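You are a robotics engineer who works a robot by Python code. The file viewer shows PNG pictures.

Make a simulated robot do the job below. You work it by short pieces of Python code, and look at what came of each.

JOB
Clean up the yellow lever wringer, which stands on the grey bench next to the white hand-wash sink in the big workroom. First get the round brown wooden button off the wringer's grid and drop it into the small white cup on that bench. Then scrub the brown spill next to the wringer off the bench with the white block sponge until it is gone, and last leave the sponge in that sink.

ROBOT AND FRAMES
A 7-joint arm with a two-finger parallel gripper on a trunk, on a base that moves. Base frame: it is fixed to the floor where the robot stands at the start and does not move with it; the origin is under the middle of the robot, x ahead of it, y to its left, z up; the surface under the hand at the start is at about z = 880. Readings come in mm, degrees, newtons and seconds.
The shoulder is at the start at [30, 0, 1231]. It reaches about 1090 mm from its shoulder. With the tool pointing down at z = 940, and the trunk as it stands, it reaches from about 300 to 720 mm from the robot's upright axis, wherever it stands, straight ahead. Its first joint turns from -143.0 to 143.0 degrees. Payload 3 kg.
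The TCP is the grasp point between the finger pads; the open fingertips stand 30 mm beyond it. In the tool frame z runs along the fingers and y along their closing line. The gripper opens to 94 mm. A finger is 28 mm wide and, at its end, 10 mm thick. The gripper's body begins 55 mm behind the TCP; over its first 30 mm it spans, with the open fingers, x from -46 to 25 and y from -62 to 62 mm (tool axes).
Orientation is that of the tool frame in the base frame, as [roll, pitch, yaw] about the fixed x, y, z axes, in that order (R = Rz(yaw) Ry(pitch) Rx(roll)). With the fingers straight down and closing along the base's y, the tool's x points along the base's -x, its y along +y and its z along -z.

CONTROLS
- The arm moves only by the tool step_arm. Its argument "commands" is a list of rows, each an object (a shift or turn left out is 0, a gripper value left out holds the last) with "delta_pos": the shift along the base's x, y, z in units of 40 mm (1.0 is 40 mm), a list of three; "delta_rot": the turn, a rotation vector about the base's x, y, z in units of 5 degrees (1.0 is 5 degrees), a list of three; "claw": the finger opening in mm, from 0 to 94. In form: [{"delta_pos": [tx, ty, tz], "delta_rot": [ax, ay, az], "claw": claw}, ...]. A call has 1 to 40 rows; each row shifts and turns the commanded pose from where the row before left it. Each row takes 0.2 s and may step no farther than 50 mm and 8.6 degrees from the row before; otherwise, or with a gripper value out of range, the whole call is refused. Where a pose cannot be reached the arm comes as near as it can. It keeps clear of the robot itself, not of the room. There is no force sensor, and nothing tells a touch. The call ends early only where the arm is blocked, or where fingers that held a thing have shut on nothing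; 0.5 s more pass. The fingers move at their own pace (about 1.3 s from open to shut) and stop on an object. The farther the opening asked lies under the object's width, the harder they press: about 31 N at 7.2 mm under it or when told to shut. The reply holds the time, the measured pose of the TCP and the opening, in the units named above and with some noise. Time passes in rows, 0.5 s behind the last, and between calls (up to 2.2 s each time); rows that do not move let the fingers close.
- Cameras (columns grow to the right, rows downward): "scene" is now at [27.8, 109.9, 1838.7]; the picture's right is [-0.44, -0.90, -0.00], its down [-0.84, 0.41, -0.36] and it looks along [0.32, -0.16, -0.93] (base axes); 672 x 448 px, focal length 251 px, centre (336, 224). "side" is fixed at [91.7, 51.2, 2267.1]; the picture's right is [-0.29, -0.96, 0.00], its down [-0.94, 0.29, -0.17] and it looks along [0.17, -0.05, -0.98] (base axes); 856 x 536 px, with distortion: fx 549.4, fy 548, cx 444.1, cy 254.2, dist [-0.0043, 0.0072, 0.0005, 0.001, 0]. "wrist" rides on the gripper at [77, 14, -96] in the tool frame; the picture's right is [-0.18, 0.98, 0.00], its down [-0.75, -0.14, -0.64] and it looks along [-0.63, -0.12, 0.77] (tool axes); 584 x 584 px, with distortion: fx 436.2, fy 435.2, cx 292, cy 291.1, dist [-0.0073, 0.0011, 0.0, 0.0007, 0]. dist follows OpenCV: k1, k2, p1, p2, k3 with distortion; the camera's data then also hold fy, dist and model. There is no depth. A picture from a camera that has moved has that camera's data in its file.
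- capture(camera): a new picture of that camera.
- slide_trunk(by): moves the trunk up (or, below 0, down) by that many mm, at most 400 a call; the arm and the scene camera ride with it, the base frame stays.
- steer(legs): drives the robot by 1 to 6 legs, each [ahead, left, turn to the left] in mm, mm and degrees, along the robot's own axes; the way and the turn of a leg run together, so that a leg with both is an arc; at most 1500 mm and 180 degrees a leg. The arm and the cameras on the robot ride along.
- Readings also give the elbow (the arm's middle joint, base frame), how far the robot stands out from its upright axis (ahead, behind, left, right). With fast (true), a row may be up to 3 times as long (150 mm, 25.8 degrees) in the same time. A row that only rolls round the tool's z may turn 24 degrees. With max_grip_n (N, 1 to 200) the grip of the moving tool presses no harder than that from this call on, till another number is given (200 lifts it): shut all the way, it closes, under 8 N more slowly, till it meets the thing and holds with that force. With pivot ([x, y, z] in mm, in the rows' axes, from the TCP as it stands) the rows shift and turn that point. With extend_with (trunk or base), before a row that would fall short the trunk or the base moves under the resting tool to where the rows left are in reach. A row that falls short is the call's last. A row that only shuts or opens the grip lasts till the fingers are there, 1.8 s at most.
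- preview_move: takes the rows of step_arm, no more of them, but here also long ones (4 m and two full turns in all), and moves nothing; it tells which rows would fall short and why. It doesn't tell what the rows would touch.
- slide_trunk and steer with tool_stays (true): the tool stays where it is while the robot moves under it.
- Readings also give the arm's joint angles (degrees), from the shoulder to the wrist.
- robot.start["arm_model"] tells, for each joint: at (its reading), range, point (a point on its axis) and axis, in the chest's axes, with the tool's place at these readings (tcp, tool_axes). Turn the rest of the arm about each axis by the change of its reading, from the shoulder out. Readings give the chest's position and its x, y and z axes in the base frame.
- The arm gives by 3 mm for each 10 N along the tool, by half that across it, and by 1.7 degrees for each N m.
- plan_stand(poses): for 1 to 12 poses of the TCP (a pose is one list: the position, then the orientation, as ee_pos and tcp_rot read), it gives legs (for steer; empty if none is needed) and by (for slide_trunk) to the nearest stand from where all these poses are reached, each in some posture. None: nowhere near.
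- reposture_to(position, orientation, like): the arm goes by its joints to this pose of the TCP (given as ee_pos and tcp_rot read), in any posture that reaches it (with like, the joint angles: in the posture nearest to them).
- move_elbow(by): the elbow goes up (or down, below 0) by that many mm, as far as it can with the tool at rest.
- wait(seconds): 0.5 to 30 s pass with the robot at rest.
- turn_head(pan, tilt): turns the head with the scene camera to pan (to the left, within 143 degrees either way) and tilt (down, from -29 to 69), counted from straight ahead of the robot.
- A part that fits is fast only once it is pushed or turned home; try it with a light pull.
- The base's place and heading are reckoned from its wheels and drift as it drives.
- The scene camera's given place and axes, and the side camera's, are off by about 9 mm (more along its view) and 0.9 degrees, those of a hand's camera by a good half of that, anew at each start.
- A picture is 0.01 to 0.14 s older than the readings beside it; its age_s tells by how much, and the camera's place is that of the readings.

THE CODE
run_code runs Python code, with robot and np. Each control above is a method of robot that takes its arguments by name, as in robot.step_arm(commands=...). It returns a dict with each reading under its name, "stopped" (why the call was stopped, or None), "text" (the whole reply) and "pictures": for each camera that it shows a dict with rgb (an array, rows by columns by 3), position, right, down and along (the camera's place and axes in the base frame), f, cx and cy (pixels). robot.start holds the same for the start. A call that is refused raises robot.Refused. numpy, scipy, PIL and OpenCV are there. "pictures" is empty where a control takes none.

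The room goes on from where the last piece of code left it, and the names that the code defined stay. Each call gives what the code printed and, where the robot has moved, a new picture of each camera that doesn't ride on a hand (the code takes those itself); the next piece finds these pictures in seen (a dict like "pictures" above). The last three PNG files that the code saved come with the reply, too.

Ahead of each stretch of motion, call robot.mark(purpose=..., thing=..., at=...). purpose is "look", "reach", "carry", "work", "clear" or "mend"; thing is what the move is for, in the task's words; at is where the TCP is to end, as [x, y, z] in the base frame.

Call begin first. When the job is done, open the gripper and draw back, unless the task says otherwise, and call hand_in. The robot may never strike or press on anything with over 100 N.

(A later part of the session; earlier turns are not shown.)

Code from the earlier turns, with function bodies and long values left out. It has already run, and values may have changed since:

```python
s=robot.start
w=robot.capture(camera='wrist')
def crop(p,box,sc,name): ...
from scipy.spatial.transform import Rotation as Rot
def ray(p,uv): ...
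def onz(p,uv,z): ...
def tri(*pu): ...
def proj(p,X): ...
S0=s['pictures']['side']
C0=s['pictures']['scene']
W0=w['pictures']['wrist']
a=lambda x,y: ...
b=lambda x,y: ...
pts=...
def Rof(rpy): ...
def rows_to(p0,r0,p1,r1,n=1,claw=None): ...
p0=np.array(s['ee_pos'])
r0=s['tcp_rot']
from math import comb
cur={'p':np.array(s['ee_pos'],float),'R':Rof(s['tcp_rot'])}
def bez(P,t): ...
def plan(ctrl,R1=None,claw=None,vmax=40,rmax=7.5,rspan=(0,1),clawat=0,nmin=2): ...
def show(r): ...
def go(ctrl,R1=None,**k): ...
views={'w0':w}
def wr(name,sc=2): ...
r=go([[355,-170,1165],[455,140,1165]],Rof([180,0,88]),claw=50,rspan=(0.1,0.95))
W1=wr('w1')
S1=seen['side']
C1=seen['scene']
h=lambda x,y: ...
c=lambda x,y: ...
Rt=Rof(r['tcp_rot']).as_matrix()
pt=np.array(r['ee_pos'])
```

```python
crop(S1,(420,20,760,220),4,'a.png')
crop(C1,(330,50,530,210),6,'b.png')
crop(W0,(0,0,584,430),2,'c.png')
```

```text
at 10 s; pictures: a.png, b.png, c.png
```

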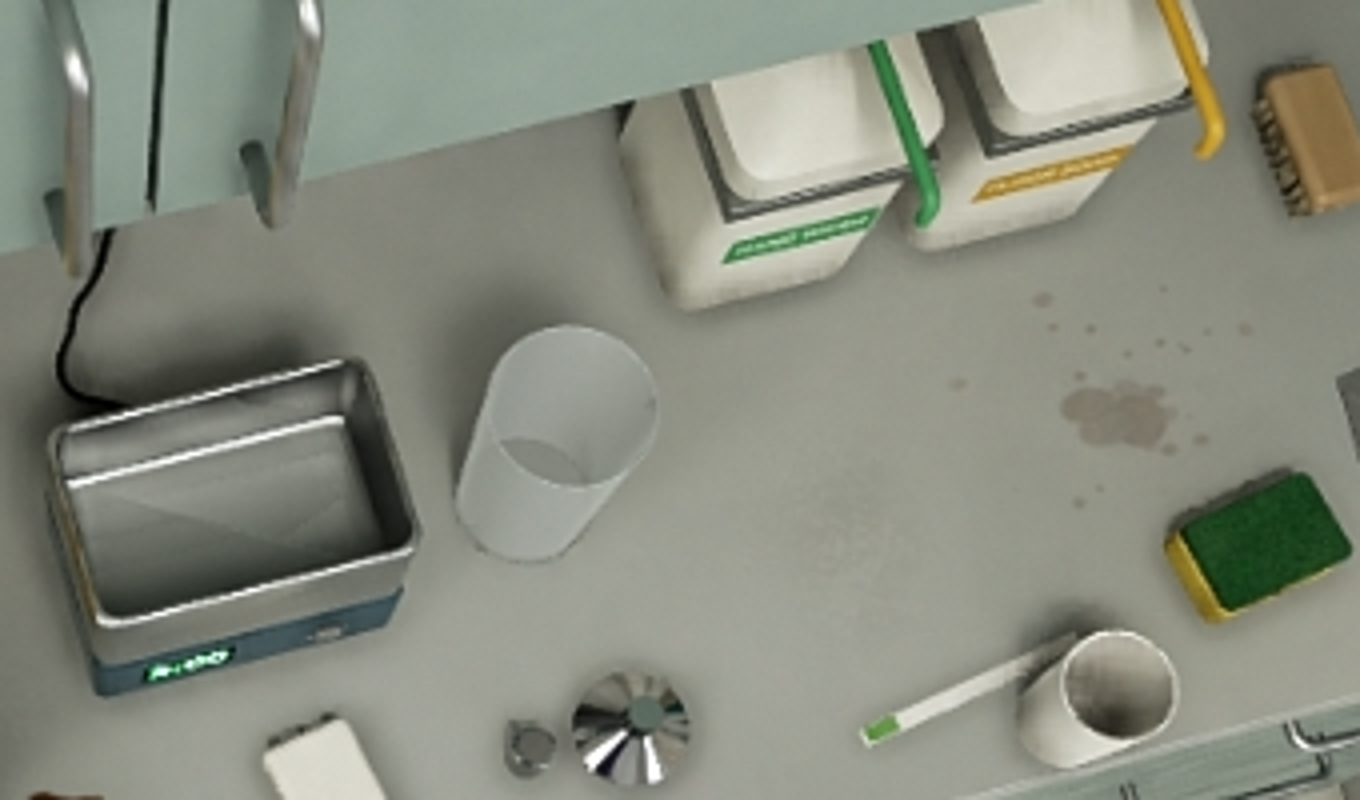

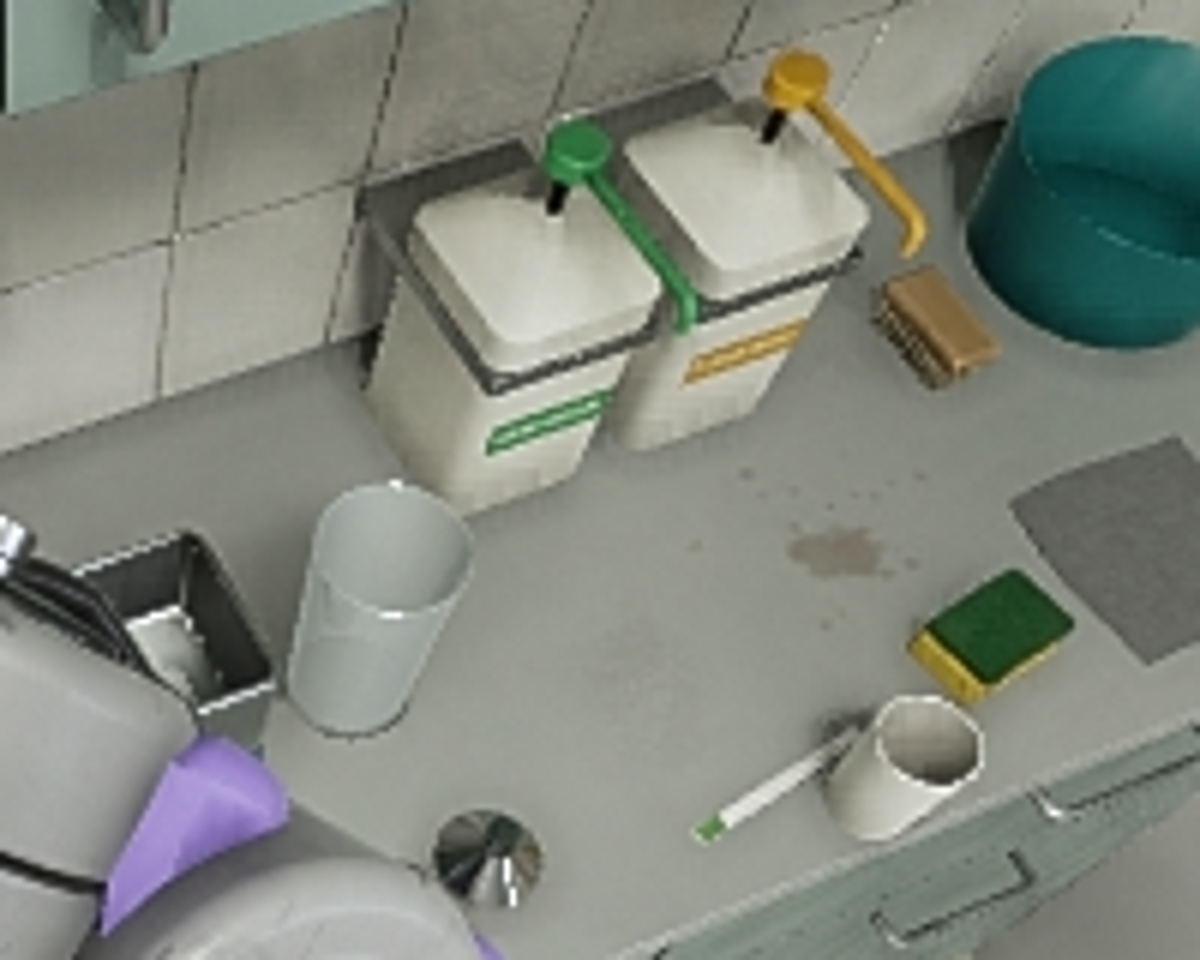

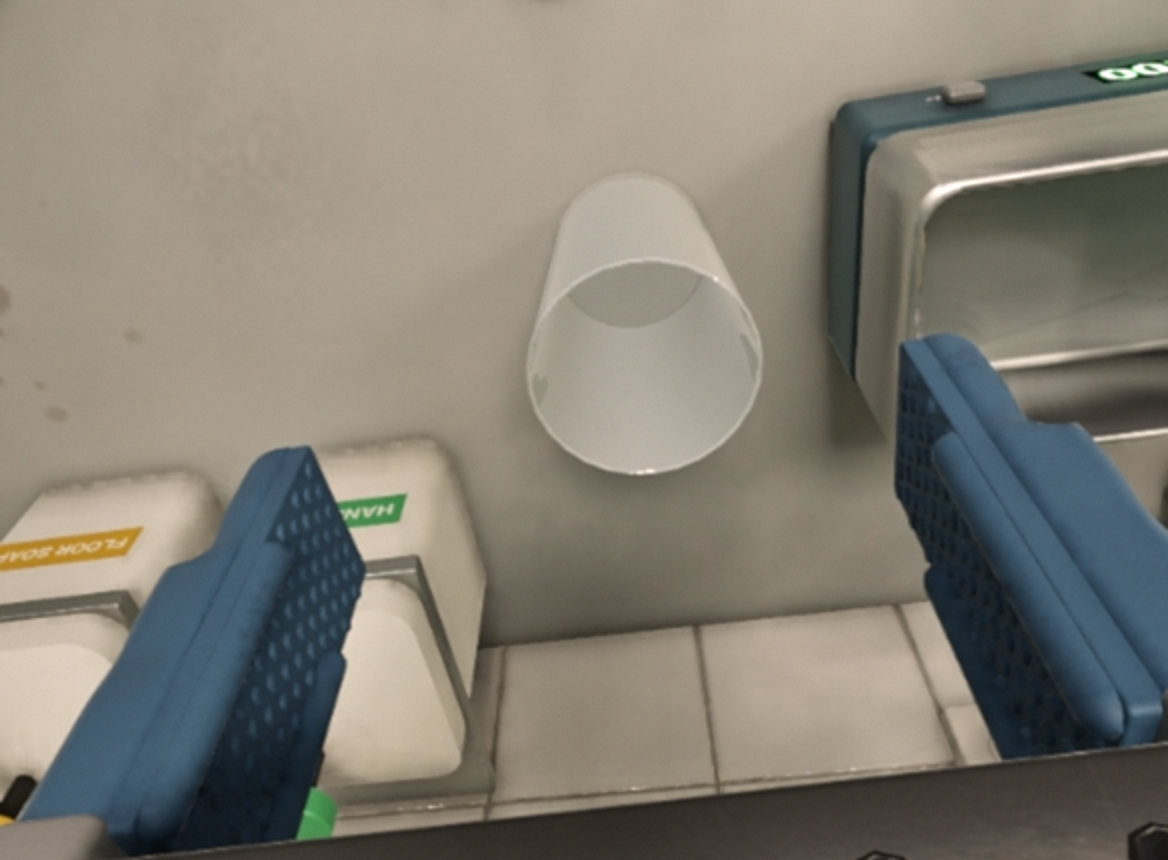

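```python
from scipy.optimize import least_squares
def cr(x0,y0,k): return lambda x,y:(x0+(x+.5)/k-.5,y0+(y+.5)/k-.5)
A=cr(420,20,4);B=cr(330,50,6);D=cr(470,160,5);E=cr(150,160,4)
V={'S':(S0,'s'),'C0':(C0,'c'),'C1':(C1,'c'),'W0':(W0,'w'),'W1':(W1,'w')}
obs={
'spot1':{'S':A(958,384),'C1':B(695,546),'W0':h(133,336)},
'spot2':{'S':A(1043,299),'C1':B(746,473),'W0':h(56,414)},
'glab':{'S':A(724,264),'C1':B(486,455),'W0':h(407,493)},
'olab':{'S':A(973,203),'C1':B(684,384),'W0':h(143,526)},
'beaker':{'S':A(573,405),'C1':B(392,549),'W0':h(645,366)},
'usbtn':{'S':A(327,633),'C0':b(912,368),'W0':h(964,92)},
'cup':{'S':A(1120,685),'C1':B(929,742)},
'tooth':{'S':A(880,728),'C1':B(711,828)},
'gsp':{'S':A(922,222),'C1':B(683,330)},
'osp':{'S':A(1203,156),'C1':B(906,254)},
'tile1':{'C1':B(160,400),'W0':h(697,626)},
'tile2':{'C1':B(328,343),'W0':h(502,646)},
'button':{'S':c(345,383),'C0':b(486,491),'W1':h(630,317)},
'slat6r':{'S':c(418,648),'C0':b(520,574),'W1':h(420,351)},
'slat5r':{'S':c(306,682),'C0':b(481,588),'W1':h(392,267)},
'slat4r':{'S':c(195,708),'C0':b(445,603),'W1':h(360,170)},
'slat3r':{'S':c(88,735),'C0':b(408,618),'W1':h(324,59)},
'sp1':{'S':D(180,197),'C0':b(935,435),'W1':E(706,862)},
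'sp2':{'S':D(79,243),'C0':b(880,468),'W1':E(642,745)},
'sp3':{'S':D(163,397),'W1':E(372,822)},
'sp4':{'S':D(260,348),'W1':E(440,924)},
'spillL':{'S':a(717,553),'C0':b(680,563)},
'spillR':{'S':a(837,572),'C0':b(774,561)},
'foot':{'S':a(603,611),'C0':b(591,618)},
'footL':{'S':a(279,696),'C0':b(330,724)},
'wallL':{'S':a(190,642),'C0':b(222,650)},
'wallRb':{'S':a(472,132),'C0':b(438,226)},
'plateL':{'S':a(62,246),'C0':b(53,279)},
'plateR':{'S':a(432,156),'C0':b(385,170)},
'drain':{'S':(212,273),'C0':(189.5,277.5)},
'cab':{'S':(213,133),'C0':(136,128)},
}
bench=['spot1','spot2','tile1','tile2','spillL','spillR','foot','footL']
# nominal wrist camera in tool frame
Rt0=Rof(s['tcp_rot']).as_matrix();Ws=s['pictures']['wrist']
WT={k:Ws[k] for k in ('f','fy','cx','cy','dist')}
WT['position']=(Rt0.T@(Ws['position']-np.array(s['ee_pos']))+Rt.T@(W1['position']-pt)+np.array([77,14,-96]))/3
for k in ('right','down','along'): WT[k]=(Rt0.T@Ws[k]+Rt.T@W1[k])/2
print(WT)
fing=[(94.1,-1,1,h(308,447)),(94.1,-1,-1,h(364,570)),(94.1,1,1,h(901,343)),(94.1,1,-1,h(896,492)),(49.7,-1,1,E(272,209)),(49.7,-1,-1,E(360,462)),(49.7,1,1,E(908,96))]
def corr(p,d):
    M=np.stack([p['right'],p['down'],p['along']],1);q=dict(p)
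    q['position']=p['position']+M@d[:3];M=M@Rot.from_rotvec(d[3:],degrees=True).as_matrix()
    q['right'],q['down'],q['along']=M.T;return q
def BA(verbose=True):
    names=list(obs);vs=list(V)
    X0=[tri(*[(V[v][0],u) for v,u in obs[n].items()])[0] if len(obs[n])>1 else onz(V[list(obs[n])[0]][0],list(obs[n].values())[0],880) for n in names]
    nv=len(vs)
    def un(x):
        cal={'s':x[0:6],'c':x[6:12],'w':x[12:18]}
        cams={v:corr(V[v][0],cal[V[v][1]]+x[23+6*i:29+6*i]) for i,v in enumerate(vs)}
        return cal,cams,dict(zip(names,x[23+6*nv:].reshape(-1,3)))
    def res(x):
        cal,cams,X=un(x);o=[]
        o+=list(x[0:6]/[5,5,9,.55,.55,.55])+list(x[6:12]/[5,5,9,.55,.55,.55])+list(x[12:18]/[3,3,5,.3,.3,.3])
        o+=list(x[18:23]/[4,1.5,.7,.8,.7])
        o+=list(x[23:23+6*nv]/np.tile([.4,.4,.4,.06,.06,.06],nv))
        for v in vs:
            ns=[n for n in names if v in obs[n]]
            if ns: o+=list(((proj(cams[v],[X[n] for n in ns])-np.array([obs[n][v] for n in ns]))/(.8 if V[v][1]=='w' else .5)).ravel())
        o+=[(X[n][2]-880-x[18])/.7 for n in bench]
        wt=corr(WT,cal['w'])
        o+=list(((proj(wt,[[sx*(13+x[19])+x[22],sy*(g/2+x[21]),30+x[20]] for g,sy,sx,u in fing])-np.array([f[3] for f in fing]))/1.).ravel())
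        return np.array(o)
    sol=least_squares(res,np.r_[np.zeros(23+6*nv),np.ravel(X0)],loss='soft_l1',f_scale=2,x_scale='jac')
    cal,cams,X=un(sol.x)
    sd=np.sqrt(np.diag(np.linalg.inv(sol.jac.T@sol.jac)))
    if verbose:
        print('cost',sol.cost,len(sol.fun)-len(sol.x),{k:v.round(2) for k,v in cal.items()},sol.x[18:23].round(2),sd[12:23].round(2))
        for i,n in enumerate(names): print(n,X[n].round(1),sd[23+6*nv+3*i:26+6*nv+3*i].round(1),{v:np.round(np.linalg.norm(proj(cams[v],X[n])[0]-u),1).item() for v,u in obs[n].items()})
    return cal,cams,X
cal,cams,X=BA()
```

```text
{'f': 436.2, 'fy': 435.2, 'cx': 292.0, 'cy': 291.1, 'dist': array([-0.0073,  0.0011,  0.    ,  0.0007,  0.    ]), 'position': array([ 76.34981488,  13.97279089, -96.18946115]), 'right': array([-0.18335353,  0.98303726,  0.00184015]), 'down': array([-0.75346037, -0.13934052, -0.64255946]), 'along': array([-0.63144778, -0.11927506,  0.76620038])}
cost 26.26447297534899 79 {'s': array([ 2.04,  1.84, 17.43, -0.  ,  0.55,  0.35]), 'c': array([ 3.04, -7.35, 34.65, -0.09,  0.56,  0.05]), 'w': array([-2.63, -2.31, -0.54,  0.01, -0.25,  0.2 ])} [ 3.4   0.55 -0.1   0.81  0.19] [0.53 0.93 1.51 0.23 0.18 0.15 3.24 0.21 0.69 0.38 0.67]
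spot1 [ 506.8 -693.3  883.4] [2.4 3.1 3.3] {'S': 0.4, 'C1': 0.5, 'W0': 0.7}
spot2 [ 546.1 -769.5  883.4] [2.6 3.6 3.3] {'S': 0.2, 'C1': 0.5, 'W0': 0.4}
glab [ 606.  -543.1  951.2] [3.5 2.8 5.8] {'S': 0.1, 'C1': 0.1, 'W0': 0.1}
olab [ 598.  -709.3  951.9] [4.1 5.2 7. ] {'S': 0.3, 'C1': 0.3, 'W0': 0.6}
beaker [ 517.4 -391.8 1024.5] [2.2 1.2 3.7] {'S': 0.8, 'C1': 0.4, 'W0': 0.9}
usbtn [ 456.3 -228.8  927.3] [1.6 1.4 2.9] {'S': 0.2, 'C0': 0.1, 'W0': 0.2}
cup [ 270.7 -676.3  955.4] [3.  6.4 9.3] {'S': 0.1, 'C1': 0.1}
tooth [ 299.7 -556.1  887. ] [ 3.1  6.  11. ] {'S': 0.1, 'C1': 0.1}
gsp [ 535.6 -589.  1105. ] [3.5 4.5 6.4] {'S': 0.1, 'C1': 0.2}
osp [ 527.1 -757.6 1102.7] [3.6 5.5 6.2] {'S': 0.1, 'C1': 0.1}
tile1 [ 808.5 -387.1  883.5] [3.9 2.1 3.3] {'C1': 0.6, 'W0': 0.5}
tile2 [ 801.4 -540.2  883.4] [3.9 2.5 3.3] {'C1': 0.2, 'W0': 0.1}
button [ 457.3  116.  1019. ] [0.8 1.4 3.3] {'S': 0.2, 'C0': 0.0, 'W1': 0.1}
slat6r [ 392.7  117.7 1014.6] [1.1 1.3 2.9] {'S': 0.1, 'C0': 0.3, 'W1': 0.1}
slat5r [ 393.6  144.1 1015. ] [1.2 1.3 3.1] {'S': 0.5, 'C0': 0.4, 'W1': 0.4}
slat4r [ 394.7  170.4 1014.7] [1.2 1.2 3.2] {'S': 0.1, 'C0': 0.2, 'W1': 0.1}
slat3r [ 395.7  196.5 1014. ] [1.2 1.2 3.4] {'S': 0.3, 'C0': 0.2, 'W1': 0.1}
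sp1 [ 408.6 -227.8  897.4] [1.5 2.  3.7] {'S': 0.5, 'C0': 0.3, 'W1': 0.9}
sp2 [ 400.1 -171.2  896. ] [1.4 1.9 3.6] {'S': 0.2, 'C0': 0.6, 'W1': 0.3}
sp3 [ 309.9 -184.9  898.7] [1.8 2.  3.5] {'S': 0.4, 'W1': 0.5}
sp4 [ 318.  -238.9  900.2] [1.9 2.1 3.6] {'S': 0.8, 'W1': 1.0}
spillL [404.    4.9 883.4] [2.1 1.7 3.3] {'S': 0.3, 'C0': 0.4}
spillR [370.2 -63.8 883.4] [2.1 1.7 3.3] {'S': 0.2, 'C0': 0.2}
foot [390.4  85.2 883.4] [2.2 1.7 3.3] {'S': 0.1, 'C0': 0.1}
footL [399.2 295.  883.4] [2.4 2.2 3.3] {'S': 0.1, 'C0': 0.1}
wallL [ 399.9  299.  1072.9] [ 3.7  2.9 10.4] {'S': 0.1, 'C0': 0.1}
wallRb [ 641.6   71.3 1064.3] [4.7 1.4 8.4] {'S': 0.2, 'C0': 0.4}
plateL [ 568.9  275.8 1227.8] [3.7 2.1 6.3] {'S': 0.0, 'C0': 0.0}
plateR [ 560.4   90.6 1226.1] [3.6 1.3 6.2] {'S': 0.2, 'C0': 0.3}
drain [534.4 648.8 558.5] [ 9.  11.2 27.9] {'S': 0.0, 'C0': 0.1}
cab [ 531.6  291.4 1414.7] [3.4 2.1 4.9] {'S': 0.2, 'C0': 0.2}
at 10 s; pictures: none, as the robot has not moved
```

```python
robot.mark(purpose='reach',thing='round brown wooden button',at=[457,118,1080])
cur['p']=np.array(r['ee_pos'],float)
r=go([[457,120,1125],[457,118,1080]],vmax=25)
W2=wr('w2');views['w2r']=r
```

```text
{'t': 11.4, 'ee_pos': [457.1, 116.1, 1080.4], 'tcp_rot': [-179.9, -0.1, 87.9], 'finger_gap': 49.7, 'joint angles': [-7.6, 15.0, -14.6, 28.9, 54.0, 8.4, 69.9], 'elbow': [376.1, 146.3, 1525.5], 'chest position': [1.7, 1.9, 1315.7], 'stopped': None}
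n 6 err [ 0.1 -1.9  0.4]
{'stopped': None}
at 12 s; pictures: scene, side, w2.png
```

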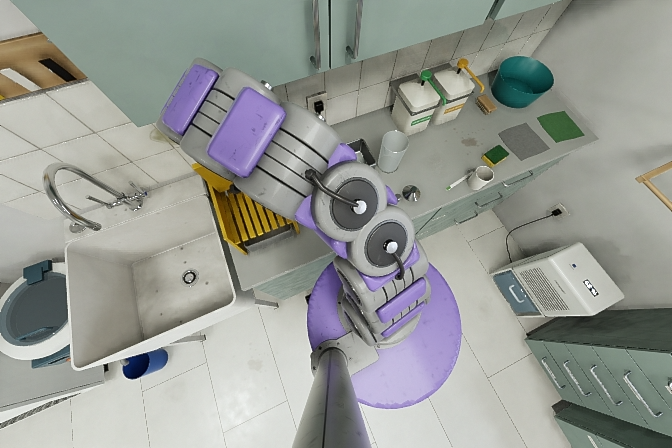

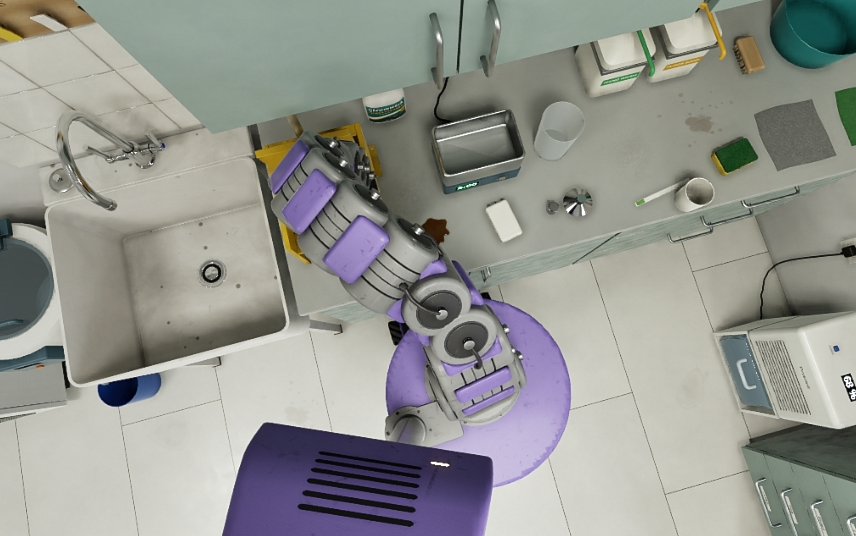

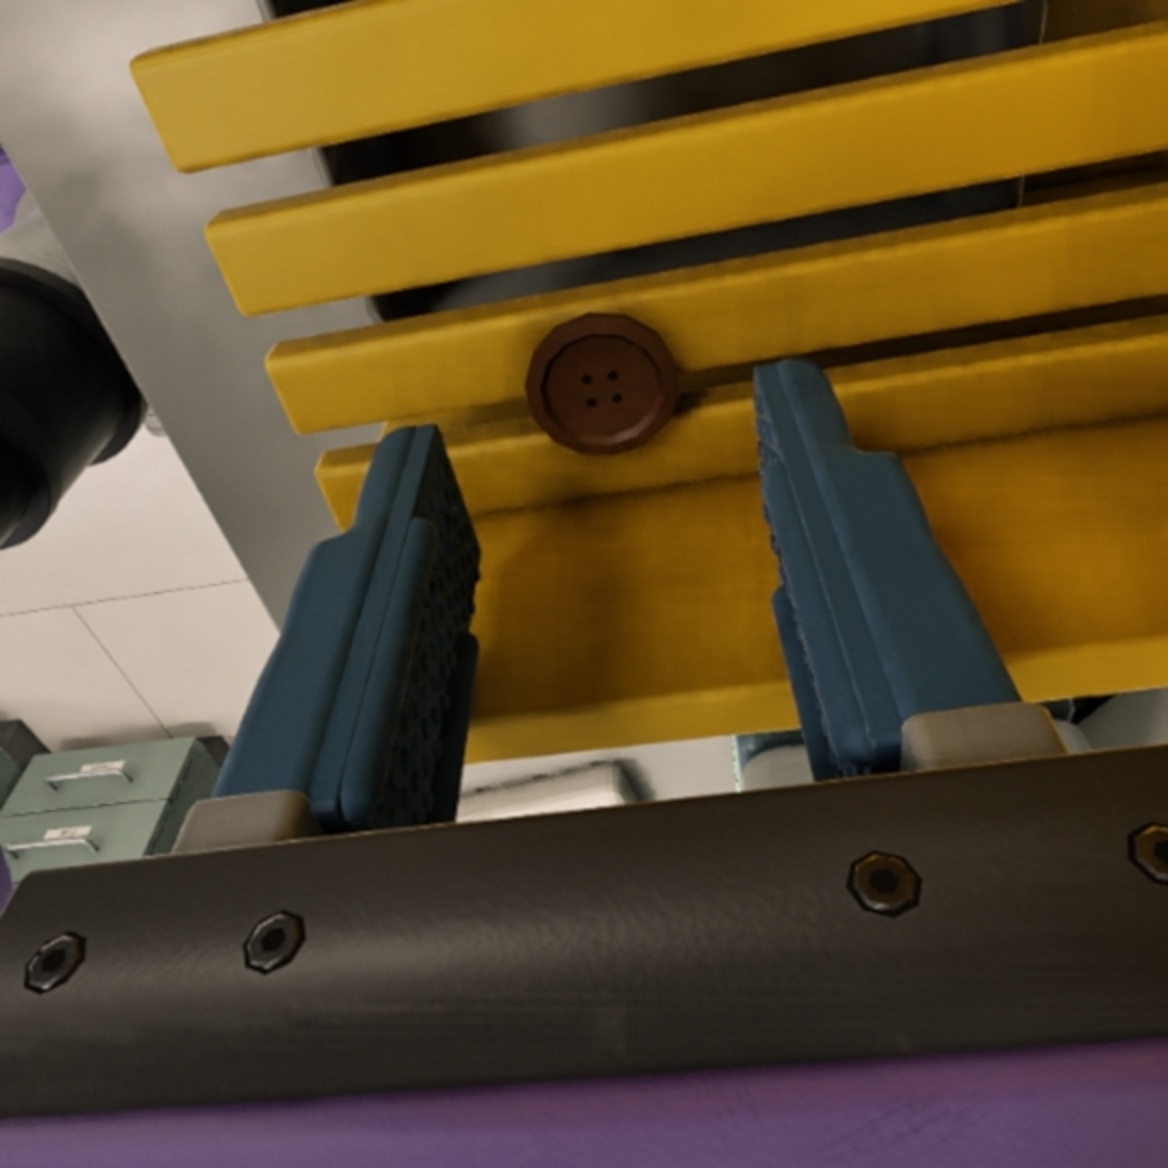

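```python
V['W2']=(W2,'w')
obs['button']['W2']=h(602,389);obs['button']['W1']=h(630.5,316.5)
obs['slat6r']['W2']=h(299,435);obs['slat5r']['W2']=h(243,317);obs['slat4r']['W2']=h(180,174)
cal,cams,X=BA()
crop(W2,(240,135,360,245),8,'a.png');crop(W1,(275,120,355,195),12,'b.png')
for v,us in (('W1',[(580,320),(681,312),(630,264),(630,364)]),('W2',[(526,390),(678,378),(600,313),(606,454)])):
    print(v,[onz(cams[v],h(*u),X['button'][2]).round(1) for u in us])
zg=X['slat6r'][2]
yw=onz(cams['W2'],h(620,493),zg);print(yw)
o,v=ray(cams['W2'],h(620,700));print('wall top',(o+v*(yw[1]-o[1])/v[1]).round(1))
```

```text
cost 26.928062721222673 87 {'s': array([ 2.11,  1.87, 18.17,  0.03,  0.54,  0.36]), 'c': array([ 3.08, -7.55, 35.09, -0.05,  0.55,  0.06]), 'w': array([-2.72, -2.57, -0.51, -0.09, -0.22,  0.23])} [ 3.86  0.56 -0.1   0.8   0.17] [0.51 0.89 1.49 0.2  0.18 0.15 3.26 0.21 0.69 0.38 0.67]
spot1 [ 507.4 -692.9  883.8] [2.3 3.  3.3] {'S': 0.4, 'C1': 0.5, 'W0': 0.7}
spot2 [ 546.7 -769.1  883.9] [2.5 3.5 3.3] {'S': 0.2, 'C1': 0.5, 'W0': 0.3}
glab [ 606.5 -542.9  951.6] [3.5 2.8 5.7] {'S': 0.1, 'C1': 0.1, 'W0': 0.1}
olab [ 598.4 -708.9  952.5] [4.1 5.2 6.9] {'S': 0.3, 'C1': 0.3, 'W0': 0.6}
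beaker [ 517.9 -391.7 1024.7] [2.1 1.2 3.7] {'S': 0.8, 'C1': 0.4, 'W0': 0.9}
usbtn [ 456.9 -228.8  927.6] [1.4 1.3 2.8] {'S': 0.2, 'C0': 0.1, 'W0': 0.1}
cup [ 271.4 -676.   955.6] [2.9 6.3 9.3] {'S': 0.1, 'C1': 0.1}
tooth [ 300.4 -555.8  887.3] [ 3.   5.9 11. ] {'S': 0.1, 'C1': 0.1}
gsp [ 536.  -588.6 1105.4] [3.4 4.5 6.4] {'S': 0.1, 'C1': 0.2}
osp [ 527.5 -757.1 1103.1] [3.5 5.4 6.2] {'S': 0.1, 'C1': 0.1}
tile1 [ 809.4 -387.   884. ] [3.8 2.1 3.3] {'C1': 0.7, 'W0': 0.5}
tile2 [ 802.2 -540.1  883.9] [3.9 2.5 3.3] {'C1': 0.1, 'W0': 0.1}
button [ 457.7  115.8 1019.6] [0.5 1.3 2.5] {'S': 0.2, 'C0': 0.0, 'W1': 0.2, 'W2': 0.2}
slat6r [ 393.1  117.5 1015.7] [0.9 1.2 2.1] {'S': 0.1, 'C0': 0.3, 'W1': 0.1, 'W2': 0.2}
slat5r [ 394.   144.  1016.3] [1.  1.1 2.3] {'S': 0.4, 'C0': 0.4, 'W1': 0.6, 'W2': 0.1}
slat4r [ 395.1  170.  1015.8] [1.  1.  2.3] {'S': 0.1, 'C0': 0.2, 'W1': 0.1, 'W2': 0.2}
slat3r [ 396.1  196.1 1015.1] [1.  1.1 2.8] {'S': 0.3, 'C0': 0.2, 'W1': 0.1}
sp1 [ 408.9 -227.5  899.2] [1.4 1.9 3.1] {'S': 0.5, 'C0': 0.3, 'W1': 0.9}
sp2 [ 400.5 -171.   897.6] [1.3 1.8 3. ] {'S': 0.2, 'C0': 0.6, 'W1': 0.3}
sp3 [ 310.5 -184.7  900.3] [1.6 1.9 3. ] {'S': 0.4, 'W1': 0.5}
sp4 [ 318.5 -238.6  901.9] [1.7 2.  3.1] {'S': 0.8, 'W1': 1.0}
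spillL [404.6   4.7 883.8] [1.9 1.6 3.3] {'S': 0.3, 'C0': 0.4}
spillR [370.9 -63.9 883.9] [1.8 1.6 3.3] {'S': 0.2, 'C0': 0.3}
foot [391.1  85.1 883.9] [1.9 1.6 3.3] {'S': 0.1, 'C0': 0.1}
footL [399.9 294.6 883.9] [2.1 2.1 3.3] {'S': 0.1, 'C0': 0.1}
wallL [ 400.3  298.6 1073.6] [ 3.7  2.8 10.3] {'S': 0.1, 'C0': 0.1}
wallRb [ 641.8   71.1 1065.2] [4.6 1.3 8.3] {'S': 0.2, 'C0': 0.4}
plateL [ 569.   275.4 1228.5] [3.7 2.  6.2] {'S': 0.0, 'C0': 0.0}
plateR [ 560.6   90.4 1226.8] [3.6 1.3 6.2] {'S': 0.2, 'C0': 0.3}
drain [534.8 647.8 560.4] [ 8.9 11.1 27.8] {'S': 0.0, 'C0': 0.1}
cab [ 531.7  291.  1415.1] [3.3 2.1 4.9] {'S': 0.2, 'C0': 0.2}
W1 [array([ 443.1,  117.9, 1019.6]), array([ 472.1,  113.8, 1019.6]), array([ 460.4,  130.8, 1019.6]), array([ 454.6,  101.1, 1019.6])]
W2 [array([ 443.1,  118.9, 1019.6]), array([ 472.7,  114.8, 1019.6]), array([ 460.7,  131.1, 1019.6]), array([ 455.5,  101. , 1019.6])]
[ 455.940266     88.16869804 1015.69825598]
wall top [ 454.3   88.2 1076.5]
at 12 s; pictures: a.png, b.png
```

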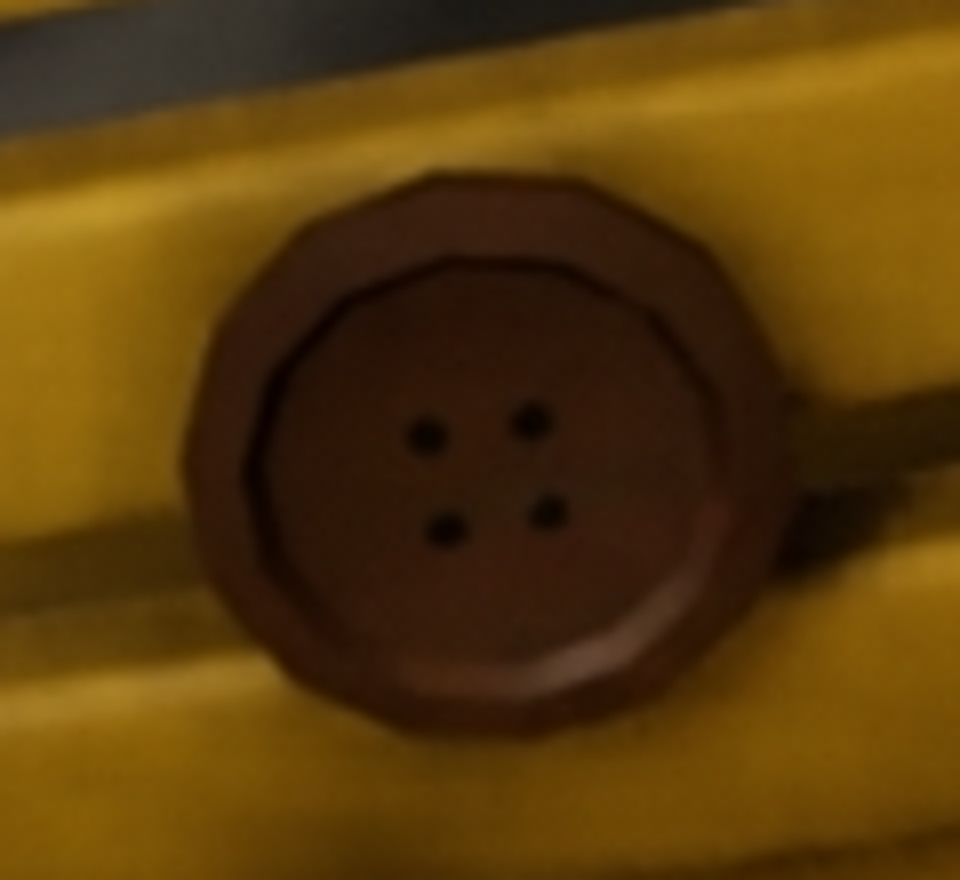

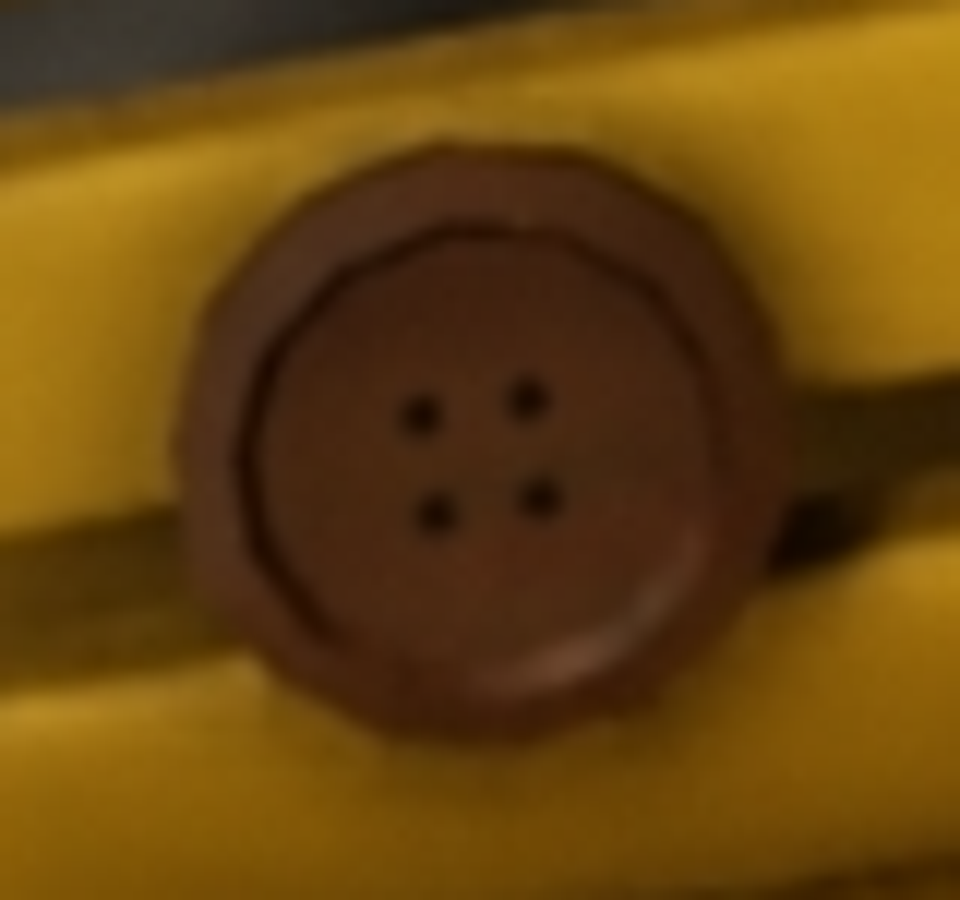

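```python
cur['p']=np.array([458,116.7,1078.])
robot.mark(purpose='reach',thing='round brown wooden button',at=[457.7,116,1046])
r=go([[458.5,116.6,1043.8]],vmax=12)
W3=wr('w3');views['w3r']=r
c3=corr(W3,cal['w'])
for n in ('button','slat6r','slat5r','slat4r'): print(n,(proj(c3,X[n])*2+.5).round(1))
```

```text
{'t': 13.0, 'ee_pos': [456.1, 116.0, 1049.4], 'tcp_rot': [-179.9, 0.1, 88.0], 'finger_gap': 49.6, 'joint angles': [-8.3, 16.7, -12.8, 28.7, 54.0, 6.7, 68.2], 'elbow': [393.7, 141.5, 1501.8], 'chest position': [2.0, 1.5, 1316.2], 'stopped': None}
n 6 err [-2.4 -0.6  5.6]
{'stopped': None}
button [[598.5 473.2]]
slat6r [[254.3 520.6]]
slat5r [[184.5 395. ]]
slat4r [[102.5 236.5]]
at 13 s; pictures: scene, side, w3.png
```

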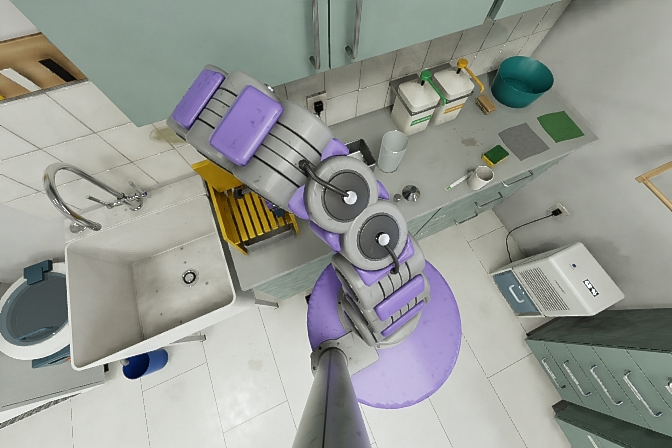

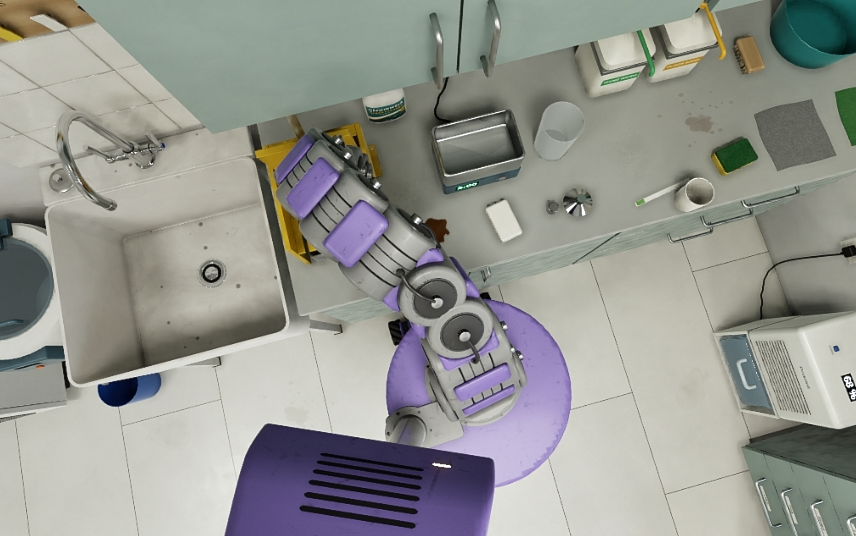

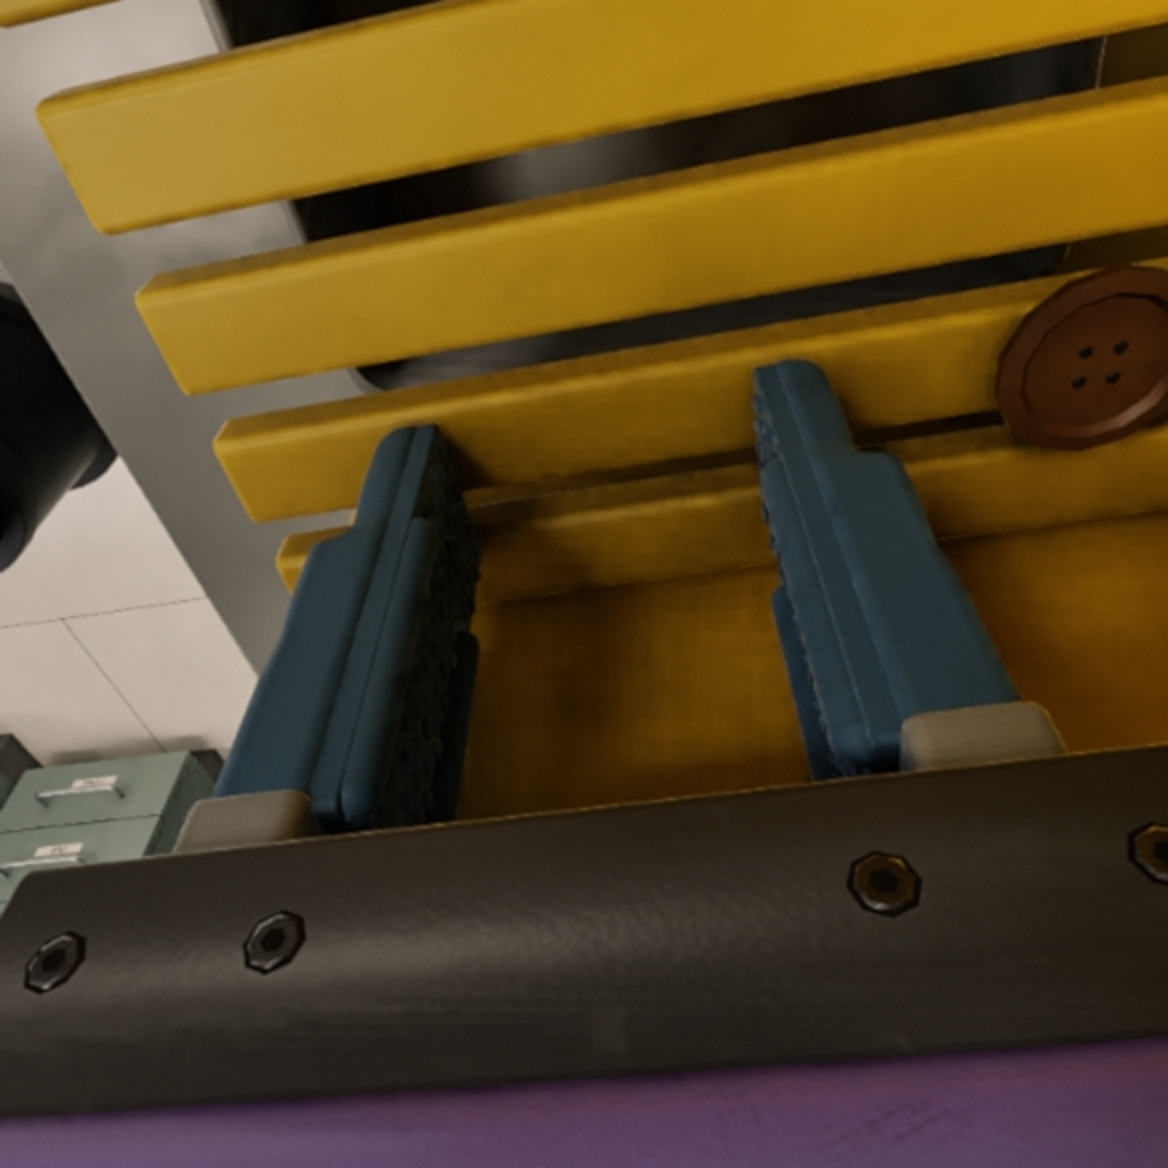

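```python
V['W3']=(W3,'w')
obs['slat6r']['W3']=h(256,523);obs['slat5r']['W3']=h(187,397);obs['slat4r']['W3']=h(102,236)
obs['plateBot']={'W1':h(1109,340),'S':a(478,257),'C0':b(453,322)}
cal,cams,X=BA()
print('button now',onz(cams['W3'],h(1100,365),X['button'][2]))
W3b=wr('w3b')
print(np.abs(W3b['rgb'].astype(int)-W3['rgb'])[120:240,480:].mean())
crop(S0,(250,105,400,275),7,'a.png');crop(C0,(180,100,310,260),7,'b.png')
```

```text
cost 31.575704935722232 96 {'s': array([ 3.5 ,  1.49, 16.28,  0.06,  0.44,  0.46]), 'c': array([ 3.11, -8.58, 33.83, -0.06,  0.47,  0.17]), 'w': array([-2.8 , -2.76, -0.4 , -0.16, -0.2 ,  0.29])} [ 3.98  0.55 -0.1   0.77  0.14] [0.5  0.87 1.48 0.19 0.17 0.15 3.26 0.21 0.69 0.38 0.67]
spot1 [ 507.8 -692.6  884. ] [2.3 3.  3.3] {'S': 0.4, 'C1': 0.5, 'W0': 0.7}
spot2 [ 547.  -768.8  884. ] [2.5 3.5 3.3] {'S': 0.2, 'C1': 0.5, 'W0': 0.4}
glab [ 607.2 -543.   951.5] [3.5 2.8 5.7] {'S': 0.1, 'C1': 0.1, 'W0': 0.1}
olab [ 598.9 -709.   952.3] [4.1 5.2 6.9] {'S': 0.4, 'C1': 0.3, 'W0': 0.6}
beaker [ 518.5 -391.7 1024.8] [2.1 1.2 3.7] {'S': 0.9, 'C1': 0.5, 'W0': 1.0}
usbtn [ 457.8 -228.5  927.5] [1.4 1.3 2.8] {'S': 0.2, 'C0': 0.2, 'W0': 0.0}
cup [ 271.5 -675.5  955.5] [2.8 6.3 9.3] {'S': 0.1, 'C1': 0.1}
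tooth [ 300.8 -555.2  887.3] [ 3.   5.9 11. ] {'S': 0.1, 'C1': 0.1}
gsp [ 536.4 -589.  1105.4] [3.4 4.5 6.4] {'S': 0.1, 'C1': 0.2}
osp [ 527.7 -757.6 1102.9] [3.5 5.4 6.2] {'S': 0.1, 'C1': 0.2}
tile1 [ 810.6 -387.1  884.1] [3.8 2.1 3.3] {'C1': 0.7, 'W0': 0.5}
tile2 [ 803.1 -540.3  884. ] [3.8 2.5 3.3] {'C1': 0.1, 'W0': 0.1}
button [ 458.1  116.7 1022. ] [0.5 1.2 2.3] {'S': 0.2, 'C0': 0.1, 'W1': 0.2, 'W2': 0.2}
slat6r [ 394.1  118.2 1017.7] [0.8 1.1 1.8] {'S': 0.1, 'C0': 0.3, 'W1': 0.2, 'W2': 0.1, 'W3': 0.2}
slat5r [ 395.1  144.4 1018.2] [0.9 1.1 1.9] {'S': 0.4, 'C0': 0.4, 'W1': 0.2, 'W2': 0.4, 'W3': 0.4}
slat4r [ 396.2  170.4 1017.9] [0.9 1.  1.9] {'S': 0.3, 'C0': 0.3, 'W1': 0.1, 'W2': 0.7, 'W3': 0.4}
slat3r [ 397.3  196.2 1017.9] [0.9 1.1 2.6] {'S': 0.1, 'C0': 0.4, 'W1': 0.1}
sp1 [ 409.5 -226.6  900.5] [1.3 1.8 2.9] {'S': 0.4, 'C0': 0.3, 'W1': 0.7}
sp2 [ 401.1 -170.1  899.1] [1.2 1.7 2.8] {'S': 0.1, 'C0': 0.6, 'W1': 0.4}
sp3 [ 311.2 -183.7  901.5] [1.5 1.8 2.8] {'S': 0.5, 'W1': 0.6}
sp4 [ 319.2 -237.7  903. ] [1.7 2.  2.9] {'S': 0.9, 'W1': 1.0}
spillL [406.2   5.6 884. ] [1.8 1.5 3.3] {'S': 0.3, 'C0': 0.4}
spillR [372.3 -63.1 884. ] [1.8 1.6 3.3] {'S': 0.2, 'C0': 0.3}
foot [392.8  86.  884. ] [1.8 1.6 3.3] {'S': 0.1, 'C0': 0.2}
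footL [402. 296. 884.] [2.  2.  3.3] {'S': 0.1, 'C0': 0.1}
wallL [ 402.   299.5 1074.9] [ 3.6  2.8 10.2] {'S': 0.1, 'C0': 0.1}
wallRb [ 643.5   71.4 1066.3] [4.6 1.3 8.1] {'S': 0.2, 'C0': 0.4}
plateL [ 570.7  275.6 1230.1] [3.6 2.  6. ] {'S': 0.0, 'C0': 0.0}
plateR [ 562.    90.4 1228.1] [3.5 1.3 6. ] {'S': 0.2, 'C0': 0.3}
drain [538.3 650.6 560.1] [ 8.9 11.2 27.7] {'S': 0.0, 'C0': 0.1}
cab [ 533.1  291.  1417.1] [3.3 2.1 4.6] {'S': 0.2, 'C0': 0.3}
plateBot [ 582.8   89.9 1041.2] [1.2 1.3 2.6] {'W1': 0.5, 'S': 1.1, 'C0': 0.4}
button now [ 537.10120023  119.12455843 1022.03135758]
{'stopped': None}
4.146848290598291
at 15 s; pictures: w3b.png, a.png, b.png
```

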